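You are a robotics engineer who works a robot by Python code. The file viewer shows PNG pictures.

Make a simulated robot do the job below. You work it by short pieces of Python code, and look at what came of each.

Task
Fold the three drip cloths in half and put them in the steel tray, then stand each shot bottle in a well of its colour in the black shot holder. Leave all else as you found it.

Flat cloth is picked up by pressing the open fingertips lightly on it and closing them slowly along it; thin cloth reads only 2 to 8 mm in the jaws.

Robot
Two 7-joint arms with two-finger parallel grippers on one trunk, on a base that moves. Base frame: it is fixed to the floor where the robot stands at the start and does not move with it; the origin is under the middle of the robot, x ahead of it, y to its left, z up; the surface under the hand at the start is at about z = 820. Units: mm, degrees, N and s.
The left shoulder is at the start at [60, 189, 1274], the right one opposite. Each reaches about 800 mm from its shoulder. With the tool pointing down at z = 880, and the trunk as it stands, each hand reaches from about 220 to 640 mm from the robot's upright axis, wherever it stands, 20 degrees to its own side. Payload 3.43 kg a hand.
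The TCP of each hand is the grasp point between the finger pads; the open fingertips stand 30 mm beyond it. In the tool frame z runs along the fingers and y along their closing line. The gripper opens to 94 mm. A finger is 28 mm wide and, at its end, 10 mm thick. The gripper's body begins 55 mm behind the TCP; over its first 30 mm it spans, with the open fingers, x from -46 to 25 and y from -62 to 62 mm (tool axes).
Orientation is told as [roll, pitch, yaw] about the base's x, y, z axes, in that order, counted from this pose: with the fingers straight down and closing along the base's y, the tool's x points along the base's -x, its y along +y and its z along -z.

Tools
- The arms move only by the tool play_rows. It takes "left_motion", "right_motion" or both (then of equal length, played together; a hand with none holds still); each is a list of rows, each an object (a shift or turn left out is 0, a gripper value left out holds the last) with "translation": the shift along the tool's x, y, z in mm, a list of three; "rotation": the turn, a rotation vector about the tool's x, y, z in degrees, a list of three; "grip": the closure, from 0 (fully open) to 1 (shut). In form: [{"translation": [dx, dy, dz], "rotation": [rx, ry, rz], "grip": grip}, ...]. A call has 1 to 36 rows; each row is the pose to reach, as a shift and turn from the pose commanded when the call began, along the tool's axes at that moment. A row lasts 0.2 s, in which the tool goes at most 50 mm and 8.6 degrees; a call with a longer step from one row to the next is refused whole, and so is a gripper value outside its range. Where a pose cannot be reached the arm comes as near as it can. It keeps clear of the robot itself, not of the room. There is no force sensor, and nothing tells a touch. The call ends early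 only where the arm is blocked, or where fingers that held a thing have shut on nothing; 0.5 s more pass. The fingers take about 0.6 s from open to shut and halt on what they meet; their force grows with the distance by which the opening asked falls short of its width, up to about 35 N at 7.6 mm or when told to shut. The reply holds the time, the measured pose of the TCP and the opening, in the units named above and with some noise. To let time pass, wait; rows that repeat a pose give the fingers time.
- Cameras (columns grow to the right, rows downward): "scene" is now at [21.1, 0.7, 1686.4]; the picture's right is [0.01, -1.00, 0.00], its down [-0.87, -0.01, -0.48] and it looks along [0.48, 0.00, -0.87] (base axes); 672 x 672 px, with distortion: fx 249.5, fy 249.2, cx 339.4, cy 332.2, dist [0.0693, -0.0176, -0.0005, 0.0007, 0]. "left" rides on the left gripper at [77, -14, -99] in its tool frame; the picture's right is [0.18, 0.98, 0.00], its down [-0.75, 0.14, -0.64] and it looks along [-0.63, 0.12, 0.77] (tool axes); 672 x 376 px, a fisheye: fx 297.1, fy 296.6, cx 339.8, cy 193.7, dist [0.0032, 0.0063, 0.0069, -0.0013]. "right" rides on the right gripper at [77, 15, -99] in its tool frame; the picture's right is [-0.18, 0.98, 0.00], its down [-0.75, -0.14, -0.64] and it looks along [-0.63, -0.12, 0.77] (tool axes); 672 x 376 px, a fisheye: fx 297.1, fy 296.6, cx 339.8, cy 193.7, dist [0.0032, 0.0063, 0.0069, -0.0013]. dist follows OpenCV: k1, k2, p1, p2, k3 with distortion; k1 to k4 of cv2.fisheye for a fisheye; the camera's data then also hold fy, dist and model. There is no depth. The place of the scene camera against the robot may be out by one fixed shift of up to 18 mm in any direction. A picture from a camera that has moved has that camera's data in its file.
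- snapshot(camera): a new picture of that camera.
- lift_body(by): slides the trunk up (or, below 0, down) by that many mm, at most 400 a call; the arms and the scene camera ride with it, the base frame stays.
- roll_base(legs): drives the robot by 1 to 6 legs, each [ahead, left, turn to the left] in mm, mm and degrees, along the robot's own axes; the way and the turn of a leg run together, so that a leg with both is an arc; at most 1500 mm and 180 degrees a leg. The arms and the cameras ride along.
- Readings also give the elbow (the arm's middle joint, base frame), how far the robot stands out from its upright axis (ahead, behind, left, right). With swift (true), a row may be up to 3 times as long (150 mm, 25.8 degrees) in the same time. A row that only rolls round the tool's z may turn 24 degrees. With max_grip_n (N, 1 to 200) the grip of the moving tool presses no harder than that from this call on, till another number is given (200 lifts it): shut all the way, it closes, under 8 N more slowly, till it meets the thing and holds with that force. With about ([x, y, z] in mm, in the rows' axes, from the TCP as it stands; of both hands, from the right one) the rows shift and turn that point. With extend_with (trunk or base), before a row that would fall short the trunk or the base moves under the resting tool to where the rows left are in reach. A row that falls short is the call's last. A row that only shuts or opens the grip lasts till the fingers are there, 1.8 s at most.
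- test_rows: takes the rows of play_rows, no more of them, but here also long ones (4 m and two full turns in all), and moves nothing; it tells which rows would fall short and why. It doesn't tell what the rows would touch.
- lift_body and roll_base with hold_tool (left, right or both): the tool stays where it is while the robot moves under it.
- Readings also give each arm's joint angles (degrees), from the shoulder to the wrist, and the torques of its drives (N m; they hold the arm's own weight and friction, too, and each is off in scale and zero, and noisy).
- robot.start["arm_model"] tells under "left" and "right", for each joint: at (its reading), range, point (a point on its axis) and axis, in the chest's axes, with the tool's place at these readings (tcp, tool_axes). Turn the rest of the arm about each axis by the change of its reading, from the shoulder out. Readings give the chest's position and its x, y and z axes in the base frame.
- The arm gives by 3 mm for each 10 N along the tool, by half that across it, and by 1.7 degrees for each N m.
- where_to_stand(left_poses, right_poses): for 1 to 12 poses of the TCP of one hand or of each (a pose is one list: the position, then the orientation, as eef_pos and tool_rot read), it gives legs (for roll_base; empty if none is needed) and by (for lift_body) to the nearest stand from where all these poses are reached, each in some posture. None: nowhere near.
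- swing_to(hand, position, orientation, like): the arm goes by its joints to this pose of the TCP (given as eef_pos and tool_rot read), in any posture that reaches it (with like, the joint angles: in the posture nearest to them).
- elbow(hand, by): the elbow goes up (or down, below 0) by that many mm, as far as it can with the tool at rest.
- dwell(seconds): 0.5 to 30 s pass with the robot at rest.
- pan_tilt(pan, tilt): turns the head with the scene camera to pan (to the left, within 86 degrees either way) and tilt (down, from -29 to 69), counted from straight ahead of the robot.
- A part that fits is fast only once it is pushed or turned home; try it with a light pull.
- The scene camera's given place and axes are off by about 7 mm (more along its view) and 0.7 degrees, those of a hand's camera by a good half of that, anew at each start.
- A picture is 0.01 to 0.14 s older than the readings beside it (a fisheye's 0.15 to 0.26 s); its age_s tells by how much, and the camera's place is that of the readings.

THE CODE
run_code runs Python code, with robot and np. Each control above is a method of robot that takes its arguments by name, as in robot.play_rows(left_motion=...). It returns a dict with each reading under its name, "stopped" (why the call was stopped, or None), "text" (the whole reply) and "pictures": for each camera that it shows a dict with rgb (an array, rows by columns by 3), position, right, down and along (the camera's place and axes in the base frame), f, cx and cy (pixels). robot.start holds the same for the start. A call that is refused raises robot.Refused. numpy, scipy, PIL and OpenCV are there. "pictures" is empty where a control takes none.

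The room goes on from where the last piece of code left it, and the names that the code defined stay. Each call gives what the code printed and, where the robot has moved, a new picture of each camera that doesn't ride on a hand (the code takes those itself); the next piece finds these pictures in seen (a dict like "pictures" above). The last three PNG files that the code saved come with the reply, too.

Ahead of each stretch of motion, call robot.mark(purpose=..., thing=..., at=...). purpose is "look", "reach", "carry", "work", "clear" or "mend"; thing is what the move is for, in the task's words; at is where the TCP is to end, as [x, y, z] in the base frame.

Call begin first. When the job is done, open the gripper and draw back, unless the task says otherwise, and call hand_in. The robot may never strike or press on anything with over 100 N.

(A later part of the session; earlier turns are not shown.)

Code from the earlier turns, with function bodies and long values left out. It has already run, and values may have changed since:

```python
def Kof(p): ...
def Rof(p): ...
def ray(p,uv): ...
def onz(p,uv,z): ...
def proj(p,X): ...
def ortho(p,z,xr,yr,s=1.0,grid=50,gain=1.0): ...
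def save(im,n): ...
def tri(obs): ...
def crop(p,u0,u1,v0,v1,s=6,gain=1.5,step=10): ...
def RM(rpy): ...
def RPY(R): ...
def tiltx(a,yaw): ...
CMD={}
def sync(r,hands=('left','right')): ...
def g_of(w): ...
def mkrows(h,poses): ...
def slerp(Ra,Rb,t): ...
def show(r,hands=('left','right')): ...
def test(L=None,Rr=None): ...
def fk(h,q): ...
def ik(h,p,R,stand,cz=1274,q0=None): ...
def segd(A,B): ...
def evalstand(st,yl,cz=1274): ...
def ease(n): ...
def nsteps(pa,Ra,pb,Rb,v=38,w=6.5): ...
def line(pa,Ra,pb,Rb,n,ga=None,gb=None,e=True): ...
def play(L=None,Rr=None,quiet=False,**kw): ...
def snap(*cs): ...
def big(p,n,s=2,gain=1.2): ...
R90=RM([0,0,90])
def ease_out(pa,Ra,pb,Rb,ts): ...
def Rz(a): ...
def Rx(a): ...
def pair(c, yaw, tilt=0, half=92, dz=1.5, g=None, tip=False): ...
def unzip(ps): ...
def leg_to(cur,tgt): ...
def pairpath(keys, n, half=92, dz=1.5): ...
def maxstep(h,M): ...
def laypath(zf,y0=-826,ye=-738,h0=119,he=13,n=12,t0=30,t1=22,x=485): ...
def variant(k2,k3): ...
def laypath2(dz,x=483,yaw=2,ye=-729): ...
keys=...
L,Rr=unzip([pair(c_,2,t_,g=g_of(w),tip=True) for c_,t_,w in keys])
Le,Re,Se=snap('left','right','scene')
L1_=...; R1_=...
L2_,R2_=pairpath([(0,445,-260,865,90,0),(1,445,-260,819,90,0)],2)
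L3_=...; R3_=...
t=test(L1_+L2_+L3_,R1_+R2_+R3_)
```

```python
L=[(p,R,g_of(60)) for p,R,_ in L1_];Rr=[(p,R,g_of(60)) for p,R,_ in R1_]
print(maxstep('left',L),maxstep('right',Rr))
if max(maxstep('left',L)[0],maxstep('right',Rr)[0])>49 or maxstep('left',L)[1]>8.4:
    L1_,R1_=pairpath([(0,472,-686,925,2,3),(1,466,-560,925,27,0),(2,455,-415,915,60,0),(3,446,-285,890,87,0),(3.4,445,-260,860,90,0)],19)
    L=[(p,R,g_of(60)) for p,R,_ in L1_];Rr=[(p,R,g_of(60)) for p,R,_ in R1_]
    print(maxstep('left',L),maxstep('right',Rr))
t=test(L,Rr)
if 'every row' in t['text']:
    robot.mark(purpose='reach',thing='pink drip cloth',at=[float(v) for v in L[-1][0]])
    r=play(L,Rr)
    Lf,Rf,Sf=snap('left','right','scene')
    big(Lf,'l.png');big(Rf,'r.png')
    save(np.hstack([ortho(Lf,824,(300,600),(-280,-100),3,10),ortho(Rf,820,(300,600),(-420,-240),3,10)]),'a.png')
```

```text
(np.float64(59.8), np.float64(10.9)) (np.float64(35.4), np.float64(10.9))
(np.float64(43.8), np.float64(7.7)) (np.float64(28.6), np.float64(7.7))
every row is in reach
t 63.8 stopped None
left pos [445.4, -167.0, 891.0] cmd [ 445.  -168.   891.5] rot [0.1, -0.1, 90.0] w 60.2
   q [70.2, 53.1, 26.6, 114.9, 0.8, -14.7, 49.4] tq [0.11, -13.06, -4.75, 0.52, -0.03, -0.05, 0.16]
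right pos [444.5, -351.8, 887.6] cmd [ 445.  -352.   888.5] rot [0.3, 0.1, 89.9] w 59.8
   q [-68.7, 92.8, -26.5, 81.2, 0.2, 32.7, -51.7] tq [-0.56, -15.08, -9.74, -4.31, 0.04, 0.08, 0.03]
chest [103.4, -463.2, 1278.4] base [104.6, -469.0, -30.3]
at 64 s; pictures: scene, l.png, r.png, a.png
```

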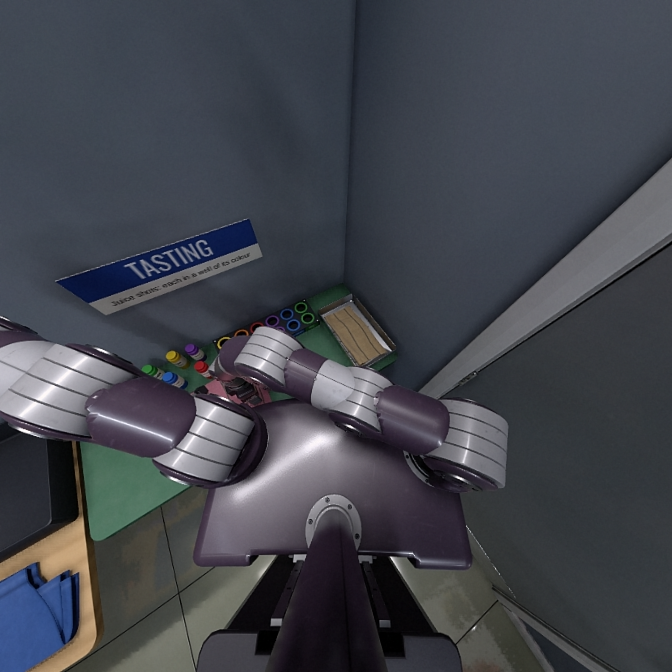

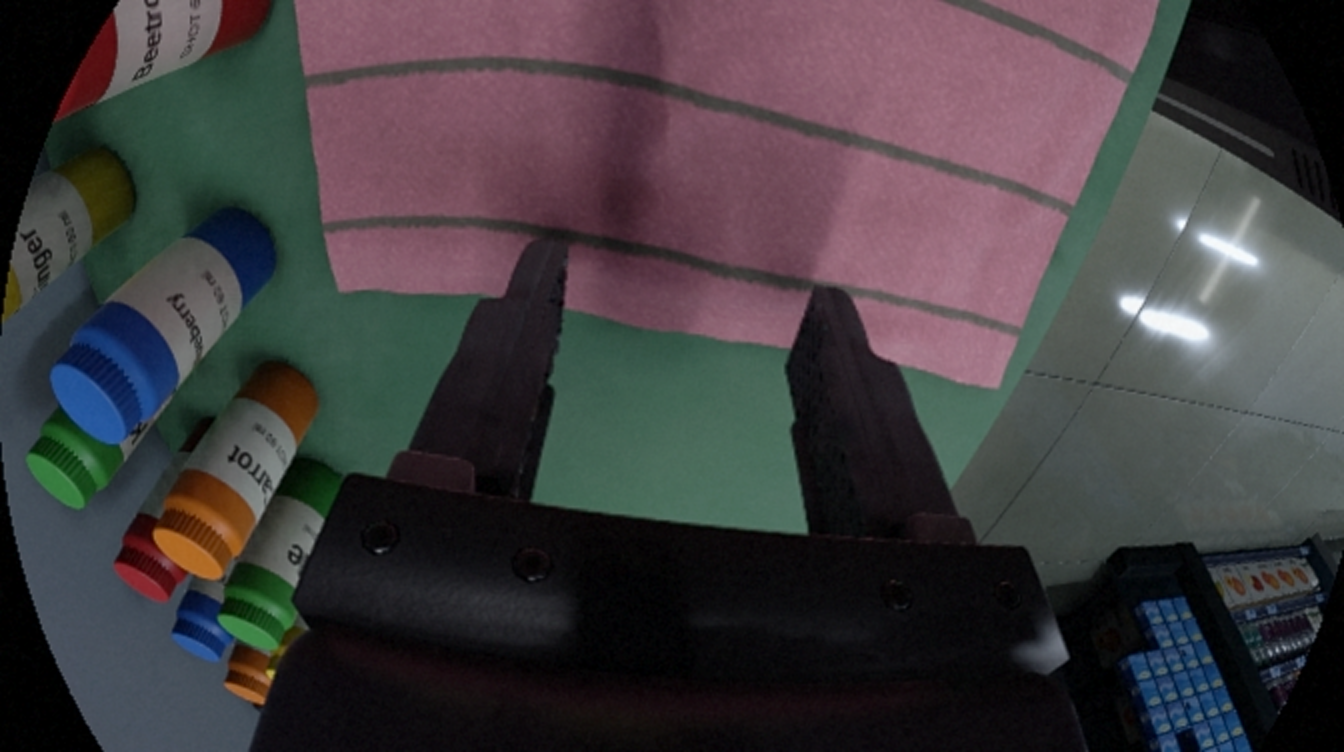

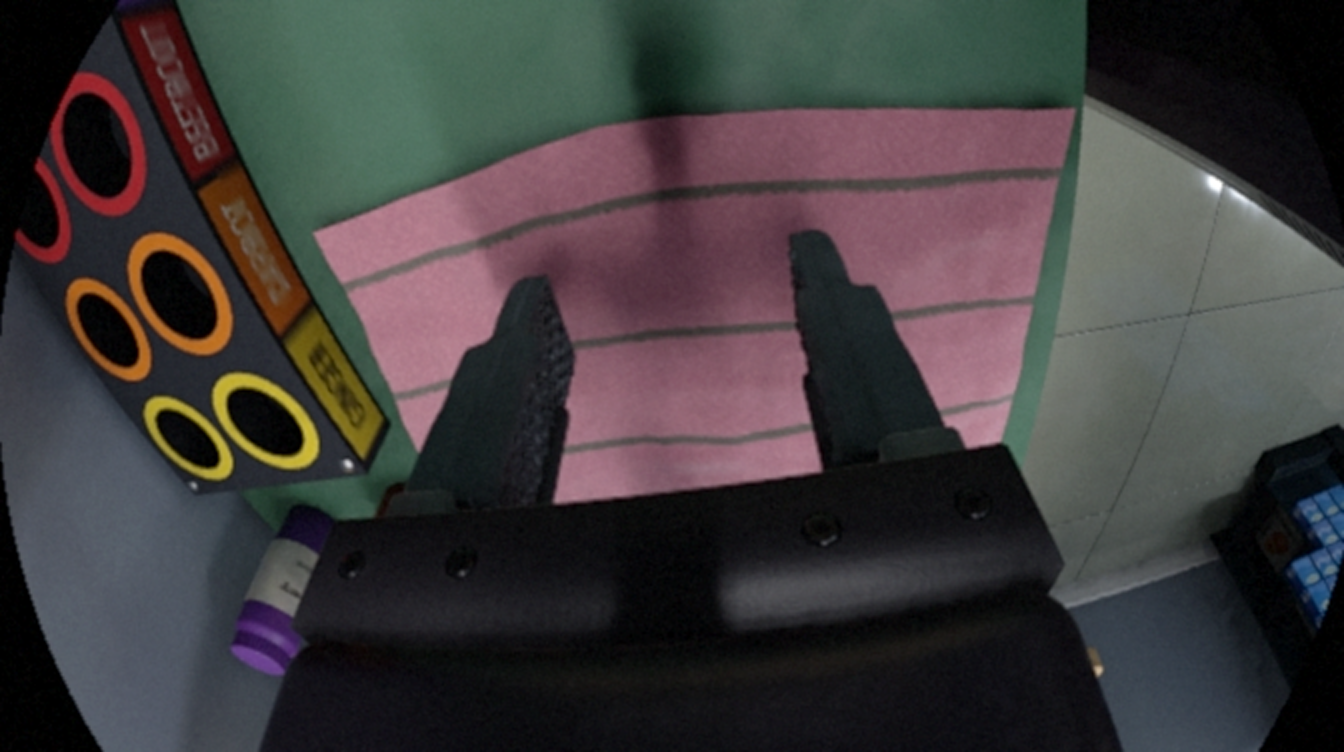

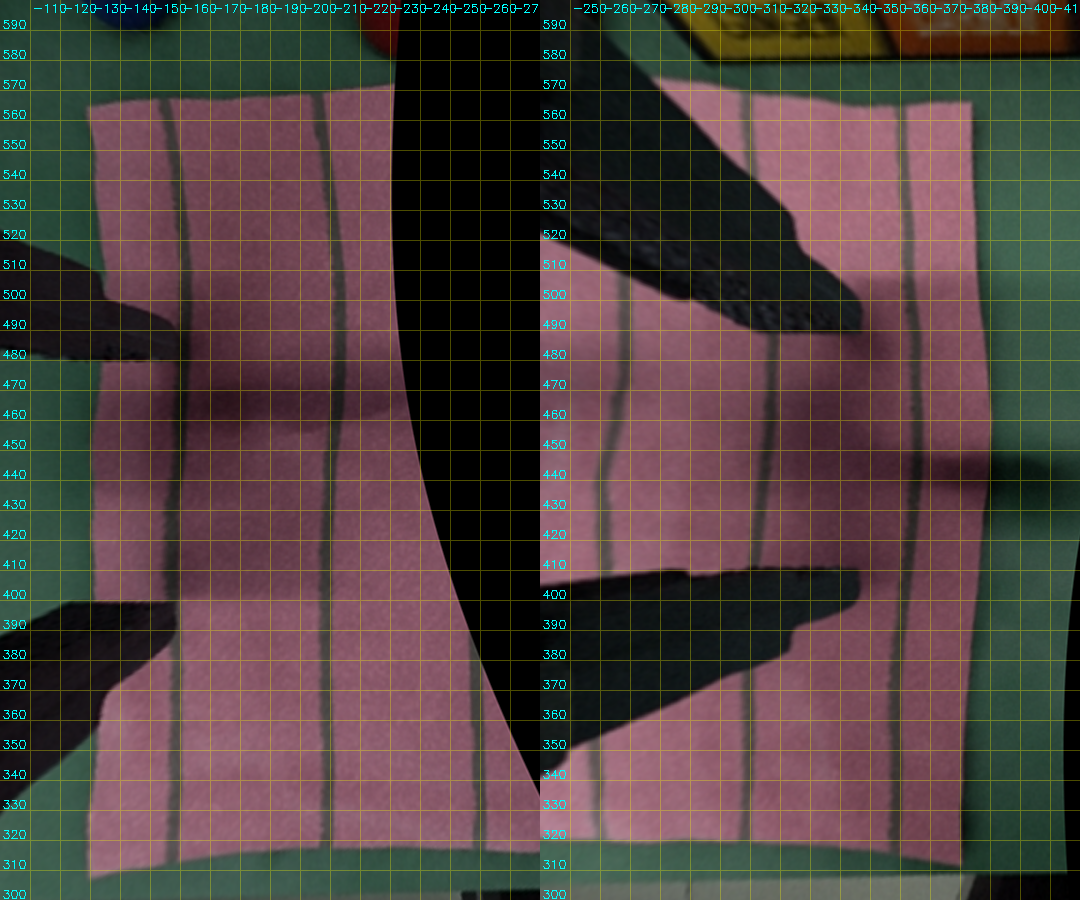

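```python
robot.mark(purpose='reach',thing='pink drip cloth',at=[444,-168,850])
ts=[.35,.65,.85,.95,1]
r=play(ease_out(*CMD['left'],(444,-168,850),R90,ts),ease_out(*CMD['right'],(443.7,-352,847.3),R90,ts))
Lg,Rg=snap('left','right')
zl=r['left_eef_pos'][2]-30;zr=r['right_eef_pos'][2]-30
save(np.hstack([ortho(Lg,zl,(300,600),(-280,-100),3,10),ortho(Rg,zr,(300,600),(-420,-240),3,10)]),'a.png')
```

```text
t 65.0 stopped None
left pos [444.6, -167.1, 853.0] cmd [ 444. -168.  850.] rot [0.0, -0.2, 90.0] w 60.2
   q [70.3, 60.4, 27.6, 108.3, 0.7, -16.6, 49.3] tq [0.7, -10.83, -3.3, 0.32, 0.11, 0.18, 0.07]
right pos [443.5, -352.2, 849.1] cmd [ 443.7 -352.   847.3] rot [0.3, 0.1, 89.9] w 59.8
   q [-68.7, 98.8, -24.8, 73.8, 0.2, 32.4, -51.7] tq [-1.4, -13.29, -8.18, -3.51, 0.16, 0.03, 0.01]
chest [102.3, -464.5, 1278.8] base [104.6, -469.0, -30.3]
at 65 s; pictures: scene, a.png
```

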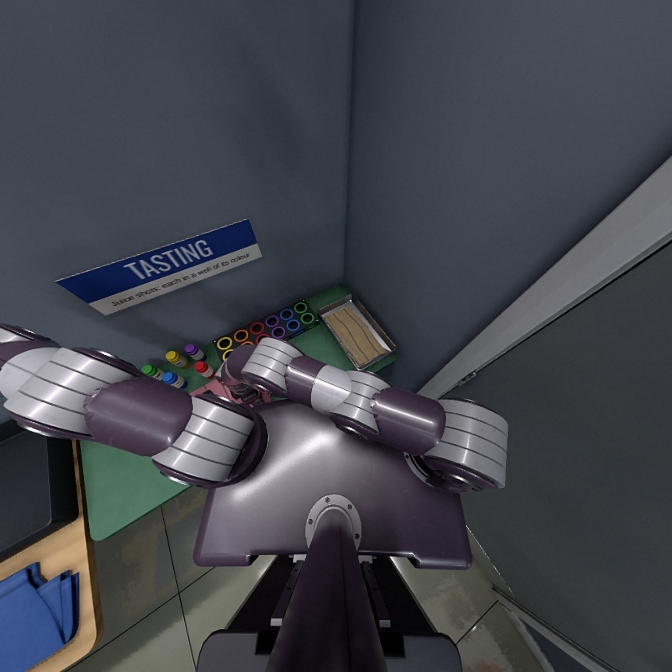

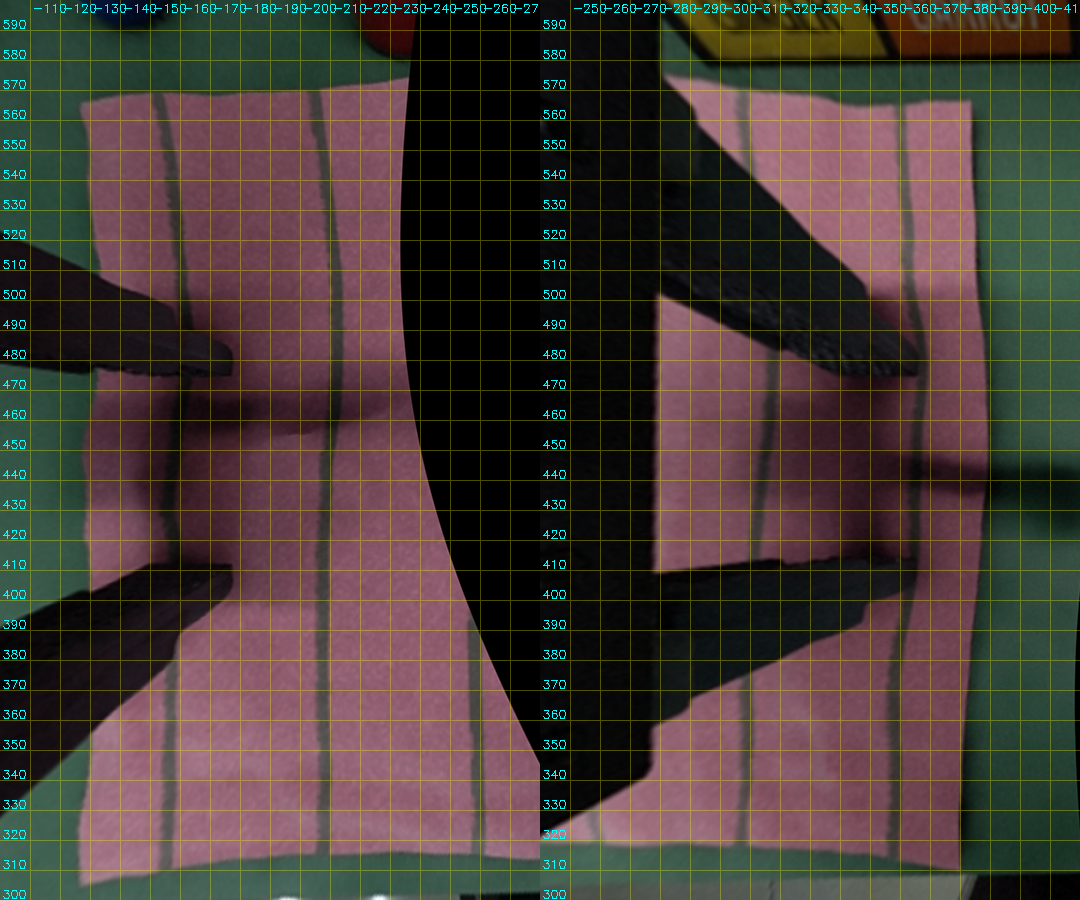

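```python
robot.mark(purpose='work',thing='pink drip cloth',at=[444,-168,850])
gs=list(np.linspace(g_of(60),1,9)[1:])
r=play([((444,-168,850),R90,g) for g in gs],[((443.7,-352,846.2),R90,g) for g in gs])
Lh,Rh=snap('left','right')
big(Lh,'l.png');big(Rh,'r.png')
zl=r['left_eef_pos'][2]-30;zr=r['right_eef_pos'][2]-30
save(np.hstack([ortho(Lh,zl,(300,600),(-280,-100),3,10),ortho(Rh,zr,(300,600),(-420,-240),3,10)]),'a.png')
```

```text
t 72.7 stopped None
left pos [444.6, -166.7, 853.0] cmd [ 444. -168.  850.] rot [-0.2, -0.3, 89.9] w 2.4
   q [70.3, 60.3, 27.7, 108.4, 0.6, -16.8, 49.3] tq [-0.02, -10.12, -3.05, 0.3, 0.02, 0.26, 0.09]
right pos [443.6, -351.4, 849.0] cmd [ 443.7 -352.   846.2] rot [0.1, 0.0, 90.0] w 2.4
   q [-68.8, 98.7, -24.6, 73.8, 0.2, 32.2, -51.6] tq [-0.81, -12.66, -6.78, -2.57, 0.02, -0.15, 0.08]
chest [101.9, -464.1, 1278.5] base [104.6, -469.0, -30.3]
at 73 s; pictures: scene, l.png, r.png, a.png
```

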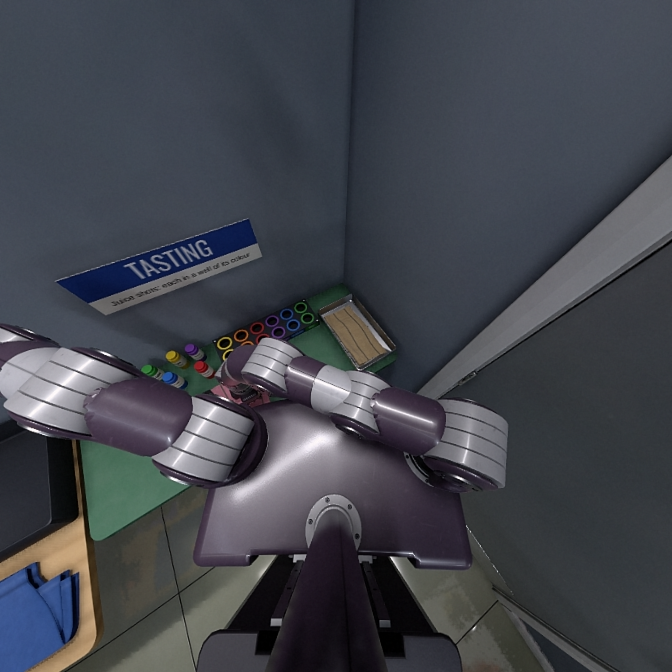

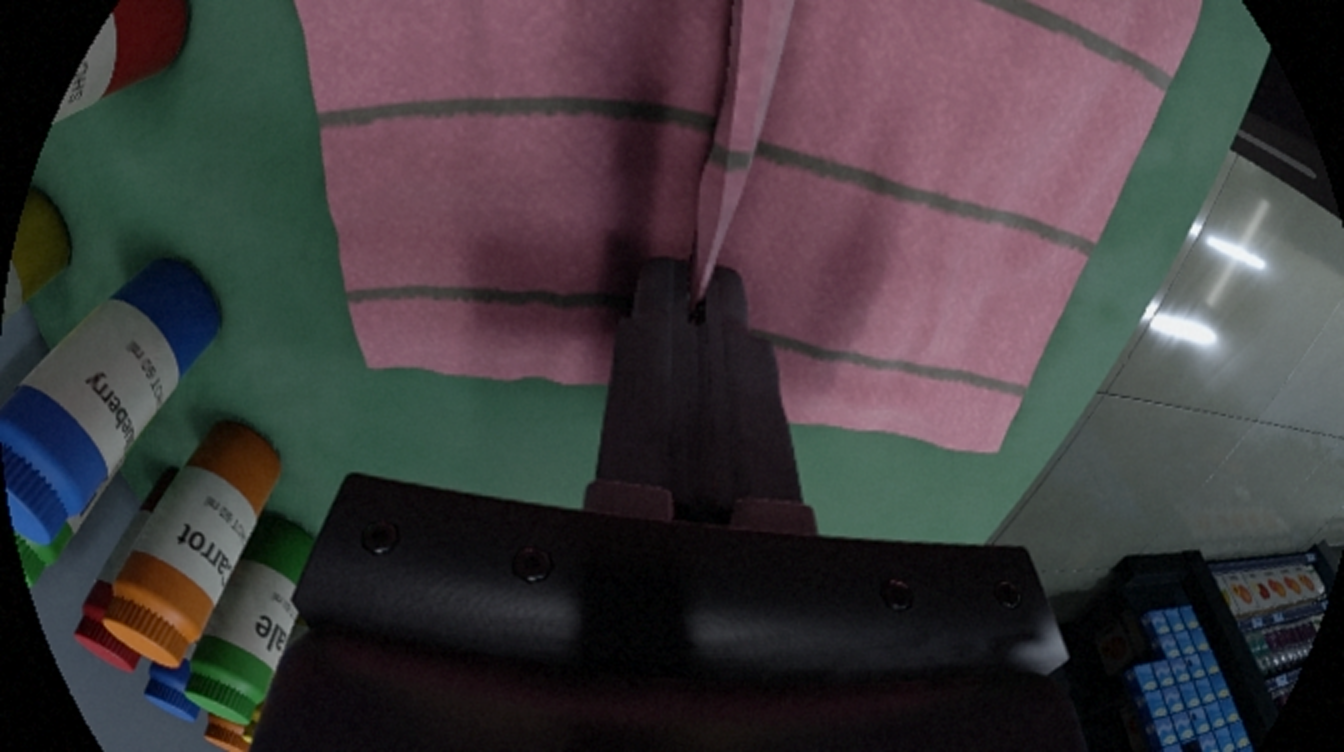

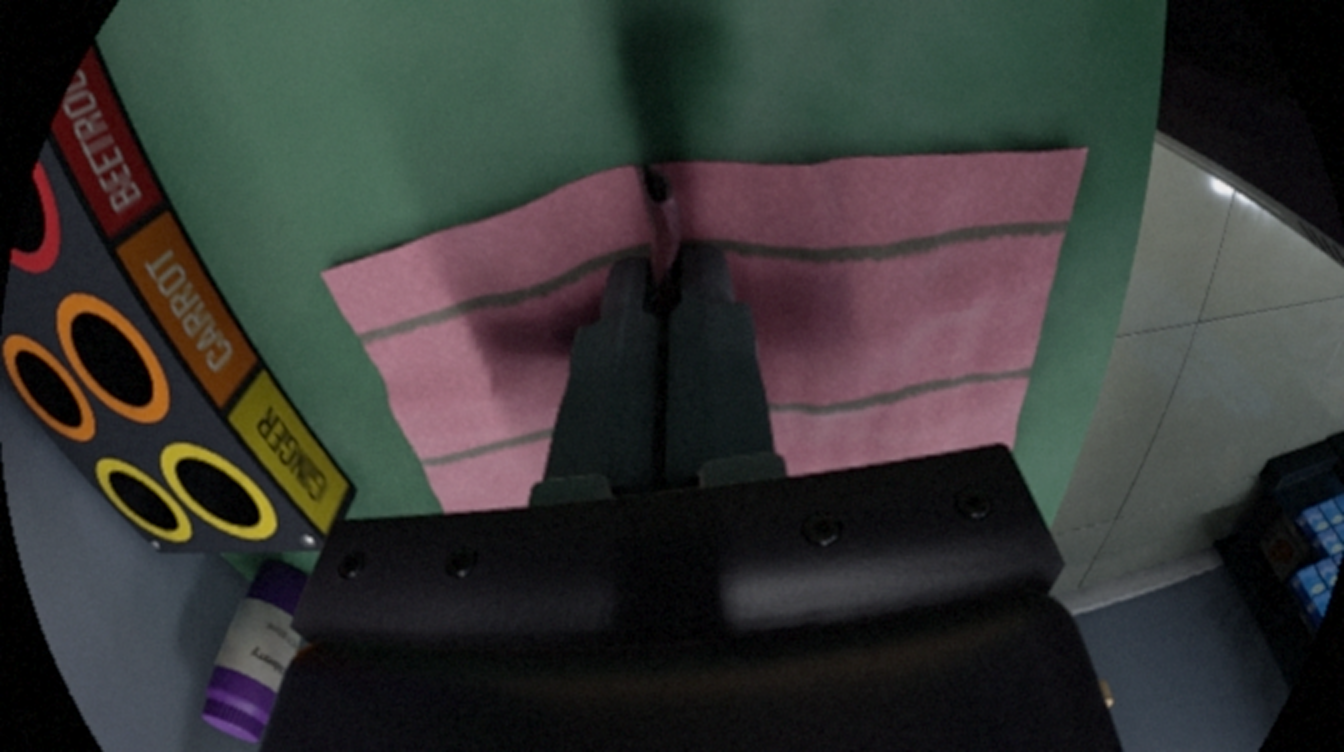

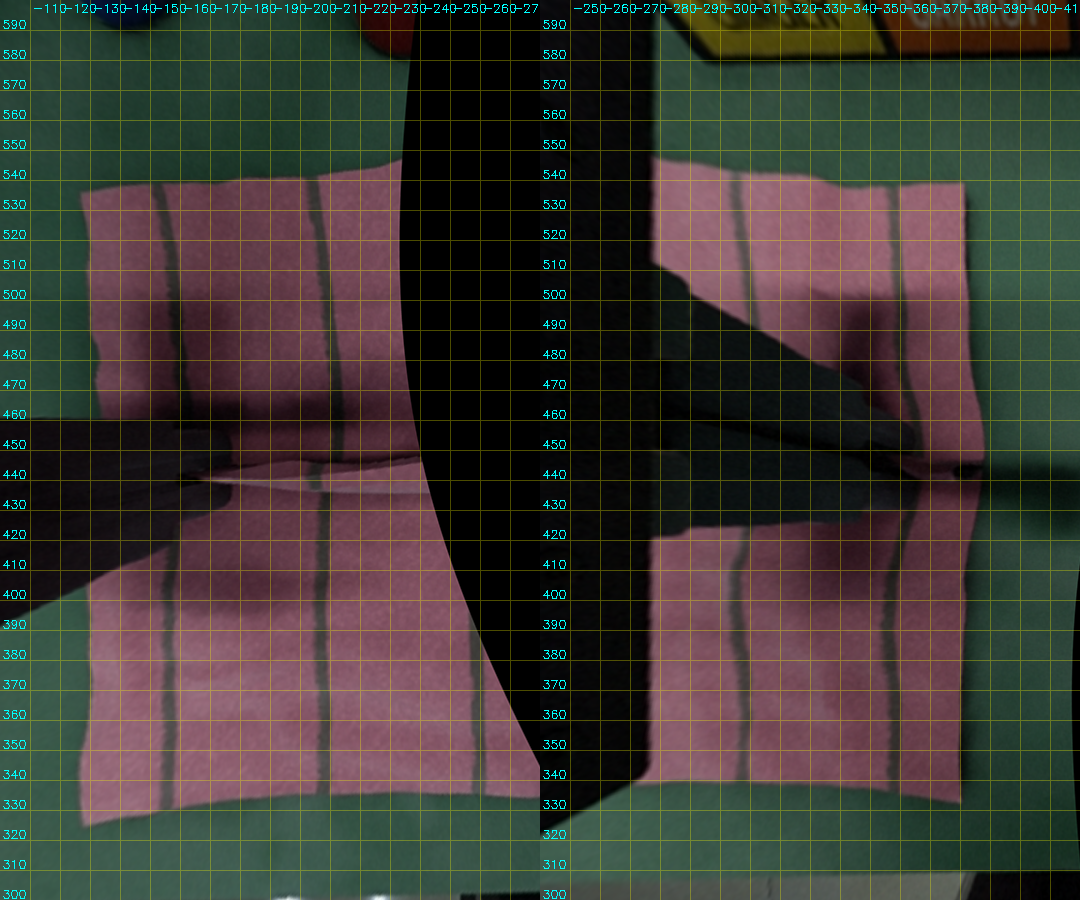

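```python
L,Rr=pairpath([(0,443.85,-260,818.1,90,0),(0.55,444,-260,880,90,0),(1.1,445,-264,938,90,0),(1.8,450,-325,977,80,0),(3.0,463,-505,990,40,0),(4.3,475,-700,1000,5,13),(5.2,481,-795,980,2,26),(5.7,482,-830,951,2,30)],32)
print(maxstep('left',L),maxstep('right',Rr))
t=test(L,Rr)
if 'every row' in t['text']:
    robot.mark(purpose='work',thing='pink drip cloth',at=[float(v) for v in L[9][0]])
    r=play(L[:10],Rr[:10])
    if not r['stopped'] and min(r['left_gripper_width'],r['right_gripper_width'])>1.5:
        robot.mark(purpose='carry',thing='pink drip cloth',at=[float(v) for v in L[-1][0]])
        r=play(L[10:],Rr[10:])
    Li,Ri,Si=snap('left','right','scene')
    big(Li,'l.png');big(Ri,'r.png',gain=1.5)
    save(np.hstack([ortho(Li,840,(320,660),(-880,-660),3,20,1.5),ortho(Ri,840,(320,660),(-880,-660),3,20,1.5)]),'a.png')
```

```text
(np.float64(46.3), np.float64(8.4)) (np.float64(30.3), np.float64(8.4))
every row is in reach
t 75.3 stopped None
left pos [456.4, -203.5, 999.3] cmd [ 456.1 -205.4  999.5] rot [0.1, 0.0, 84.8] w 2.4
   q [61.9, 31.2, 23.4, 130.4, 1.3, -5.1, 51.9] tq [-0.09, -11.52, -5.43, -0.72, -0.08, -0.24, 0.16]
right pos [439.5, -387.4, 995.7] cmd [ 439.6 -388.6  996.5] rot [0.2, 0.1, 85.0] w 2.4
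   q [-65.6, 71.9, -24.7, 100.1, 0.2, 32.8, -49.9] tq [-0.37, -14.43, -8.54, -3.27, -0.05, 0.06, 0.06]
chest [103.4, -463.3, 1278.3] base [104.6, -469.0, -30.3]
t 80.6 stopped None
left pos [572.4, -812.1, 978.3] cmd [ 573.4 -811.8  978.5] rot [-29.7, -0.2, 2.0] w 2.4
   q [-19.4, 62.3, 14.7, 66.3, 56.3, 21.5, 1.2] tq [1.61, -19.56, -10.01, -5.57, 0.25, -0.64, 0.11]
right pos [389.8, -819.6, 976.0] cmd [ 389.5 -818.2  975.5] rot [-30.0, -0.2, 1.7] w 2.4
   q [-20.5, 65.9, -17.9, 129.8, -98.3, 29.7, 86.2] tq [-0.17, -11.05, -5.18, -0.05, 0.24, 0.53, 0.09]
chest [103.4, -467.3, 1277.7] base [104.6, -469.0, -30.3]
at 81 s; pictures: scene, l.png, r.png, a.png
```

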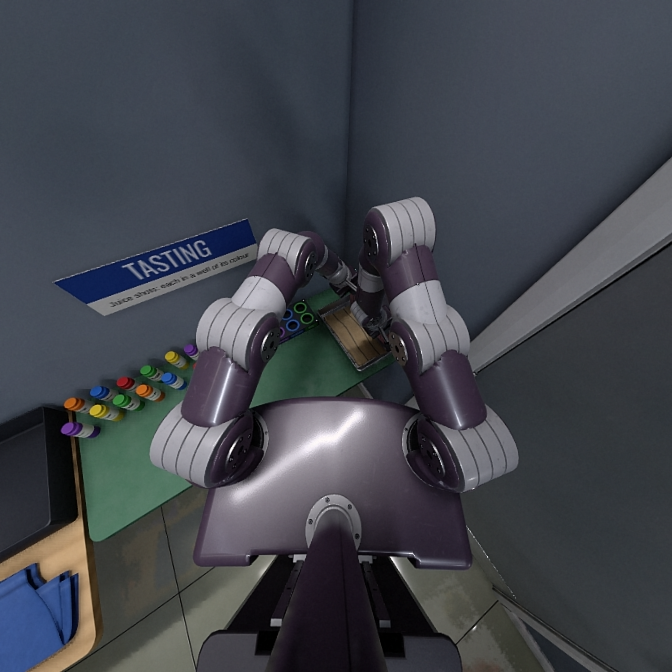

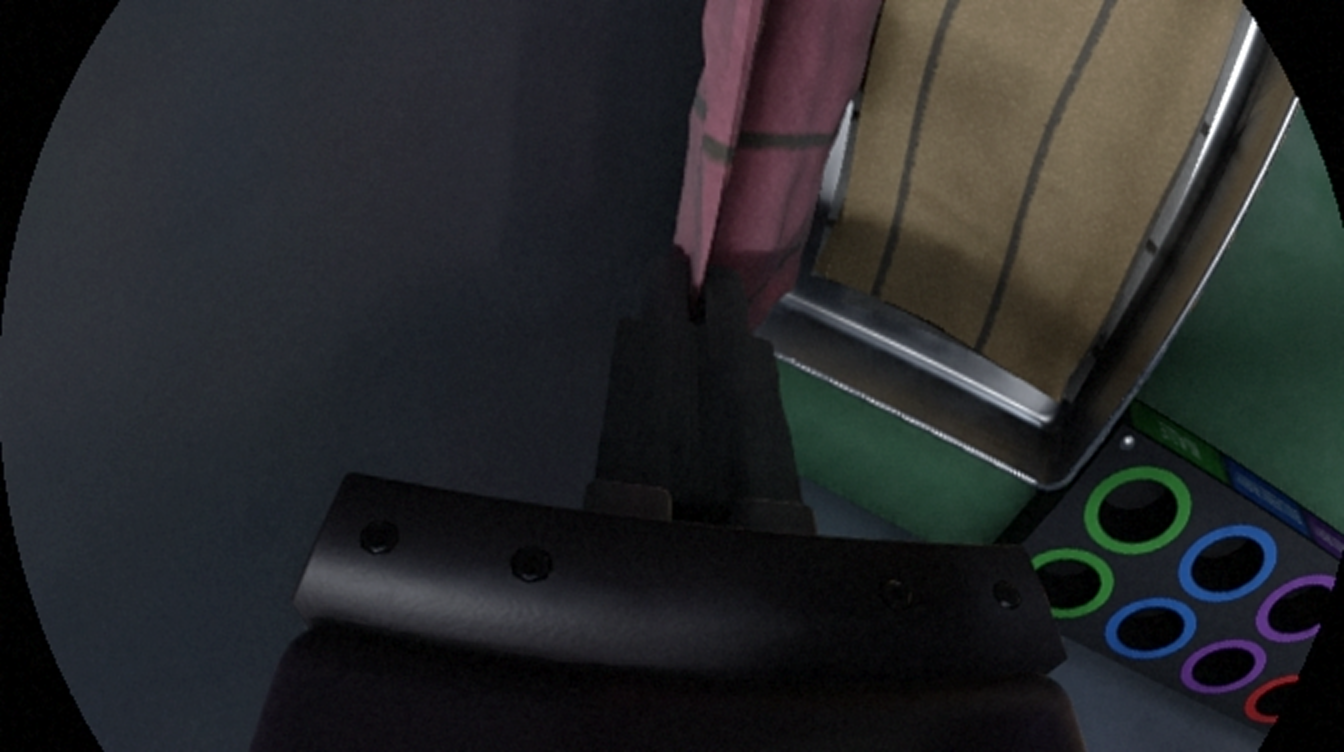

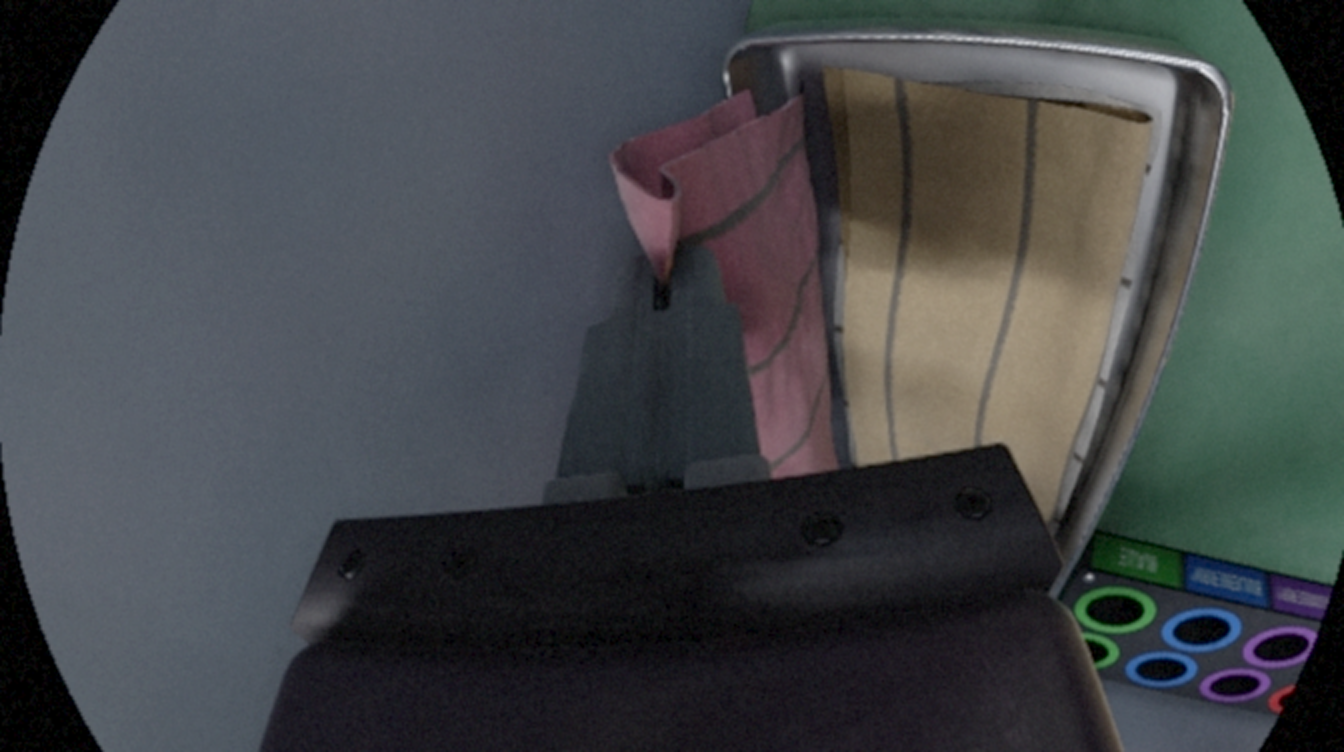

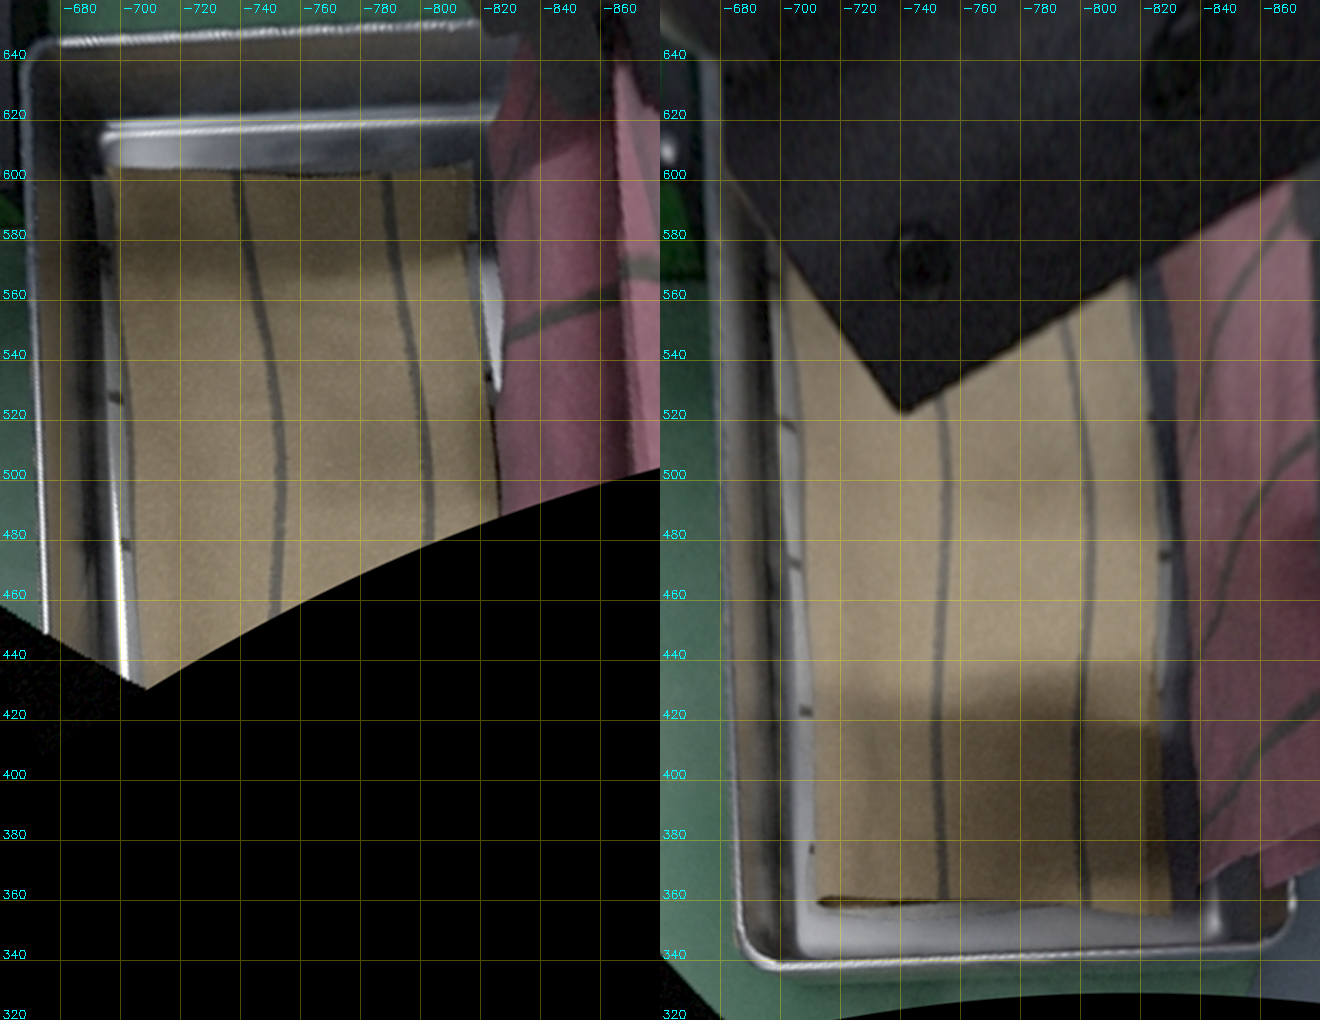

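```python
K=[(-826,945,479),(-820,936,477),(-808,927,477),(-795,916,477),(-781,904,477),(-767,891,477),(-754,878,478),(-744,867,478),(-736,858,478),(-731,852,478)]
L,Rr=unzip([pair((x,y,z),2,30-14*(i+1)/len(K),half=91.3,tip=True) for i,(y,z,x) in enumerate(K)])
t=test(L,Rr)
if 'every row' in t['text']:
    robot.mark(purpose='carry',thing='pink drip cloth',at=[float(v) for v in L[-1][0]])
    r=play(L,Rr)
    Lj,Rj=snap('left','right')
    big(Lj,'l.png');big(Rj,'r.png',gain=1.5)
    save(np.hstack([ortho(Lj,838,(320,660),(-880,-660),3,20,1.5),ortho(Rj,838,(320,660),(-880,-660),3,20,1.5)]),'a.png')
```

```text
every row is in reach
t 84.7 stopped None
left pos [569.2, -719.9, 882.4] cmd [ 569.  -719.5  882.3] rot [-16.0, 0.1, 1.8] w 2.4
   q [-15.7, 70.7, 13.8, 70.4, 40.0, 16.8, 10.3] tq [0.32, -19.04, -8.86, -3.97, 0.07, -0.35, 0.12]
right pos [386.4, -725.9, 879.6] cmd [ 386.5 -725.9  879.3] rot [-16.3, 0.3, 2.1] w 2.4
   q [-28.9, 78.3, -14.7, 121.1, -108.2, 17.3, 105.2] tq [-0.87, -12.38, -5.22, 0.55, 0.15, 0.23, 0.1]
chest [103.7, -467.1, 1277.6] base [104.6, -469.0, -30.3]
at 85 s; pictures: scene, l.png, r.png, a.png
```

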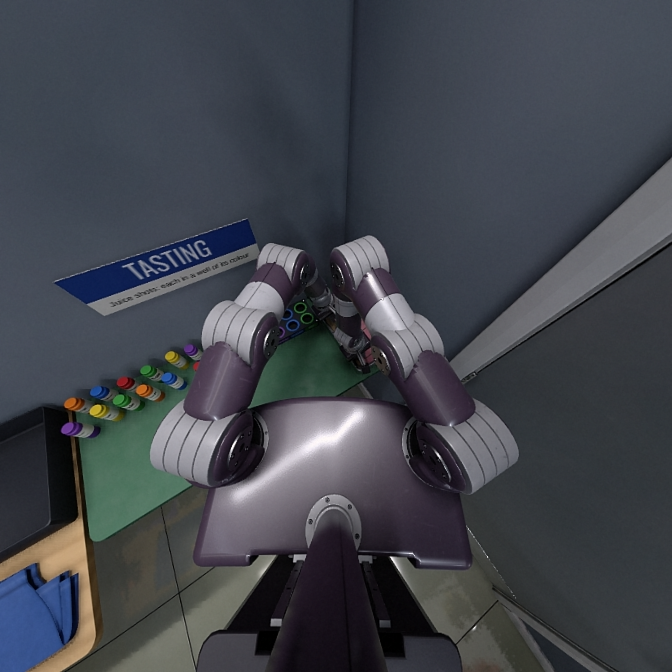

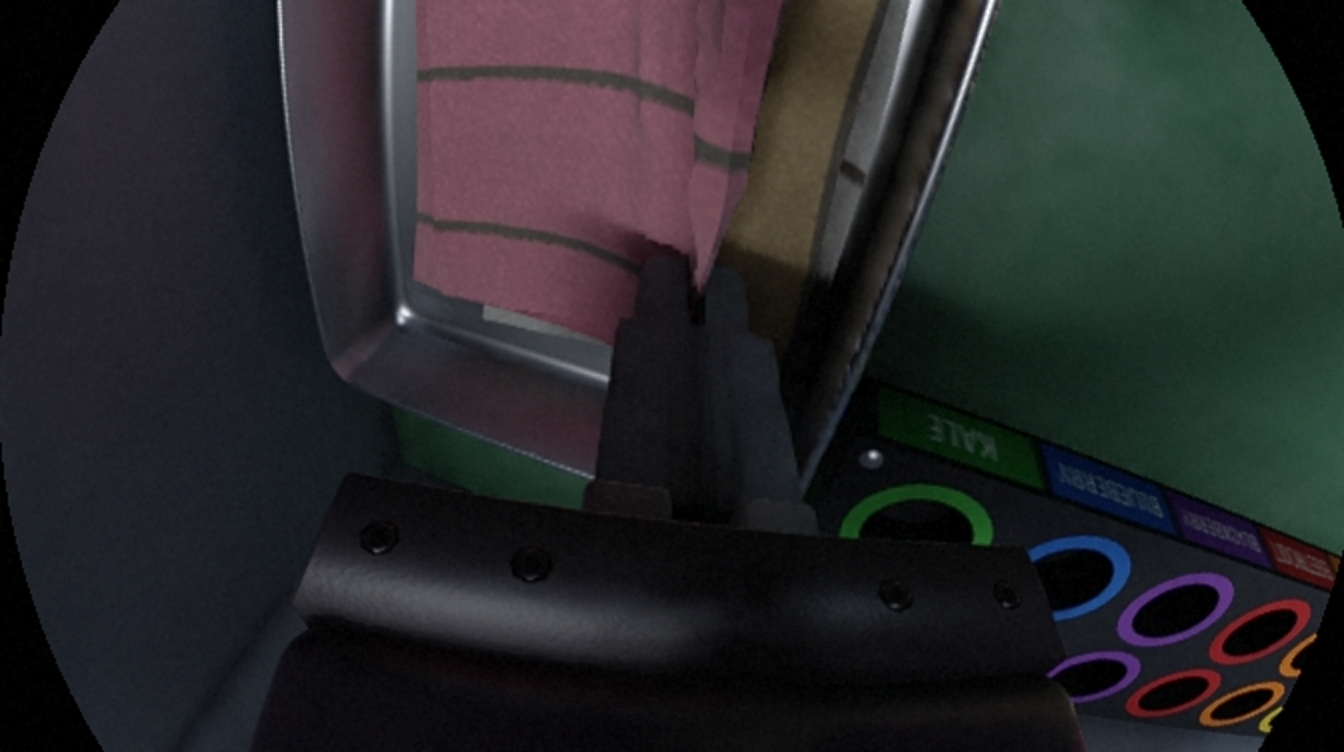

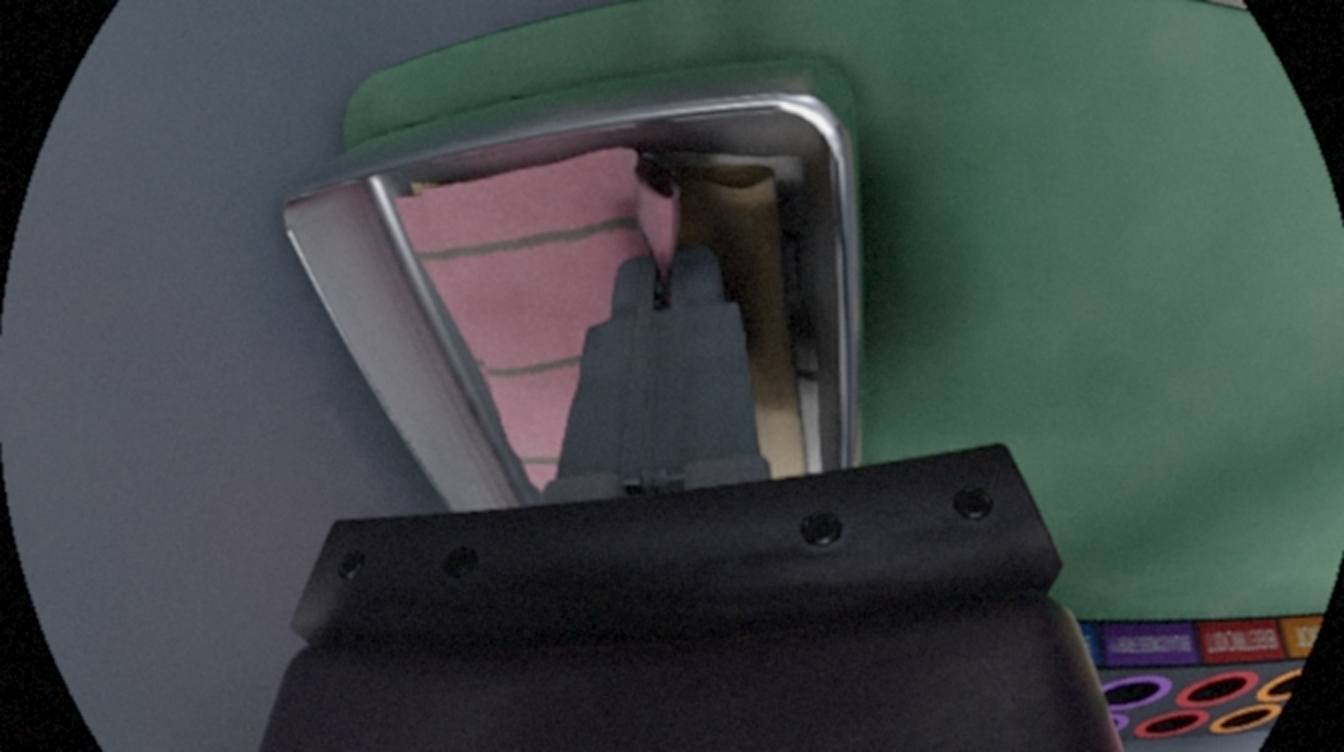

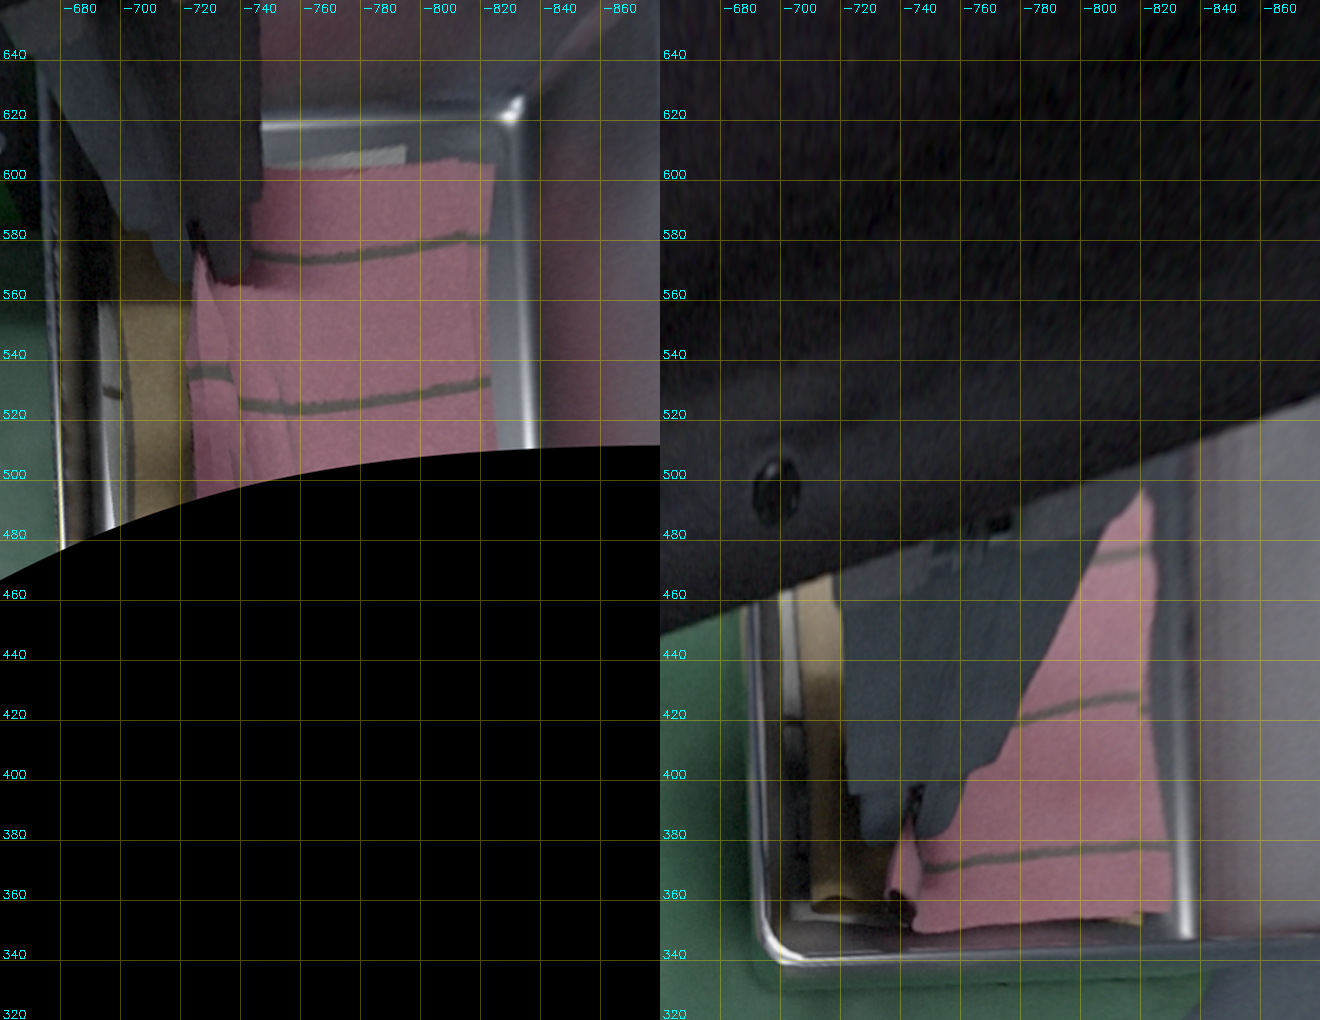

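```python
keys=[((478,-731,851),16,14),((478,-731,852),16,20),((478,-728,860),16,23),((478,-723,875),14,28),((477,-715,897),10,34),((475,-703,921),6,40),((472,-686,945),3,46)]
L,Rr=unzip([pair(c_,2,t_,half=91.3,g=g_of(w),tip=True) for c_,t_,w in keys])
robot.mark(purpose='clear',thing='pink drip cloth',at=[float(v) for v in L[-1][0]])
r=play(L,Rr)
Lk,Rk,Sk=snap('left','right','scene')
big(Lk,'l.png');big(Rk,'r.png',gain=1.4)
save(np.hstack([ortho(Lk,842,(320,660),(-880,-660),3,20,1.5),ortho(Rk,842,(320,660),(-880,-660),3,20,1.5)]),'a.png')
```

```text
t 87.3 stopped None
left pos [564.0, -681.4, 976.6] cmd [ 563.2 -681.2  976.5] rot [-2.9, -0.2, 1.9] w 46.2
   q [-16.8, 58.3, 6.3, 85.2, 3.7, 27.8, 45.8] tq [-0.57, -17.19, -8.79, -3.97, -0.07, -0.03, 0.14]
right pos [380.0, -687.6, 973.9] cmd [ 380.7 -687.6  973.5] rot [-3.1, -0.1, 2.1] w 46.2
   q [-27.4, 58.6, -13.2, 132.0, -56.0, 3.8, 50.9] tq [-0.87, -11.47, -5.93, -1.25, 0.09, 0.05, 0.03]
chest [103.4, -467.1, 1278.7] base [104.6, -469.0, -30.3]
at 87 s; pictures: scene, l.png, r.png, a.png
```

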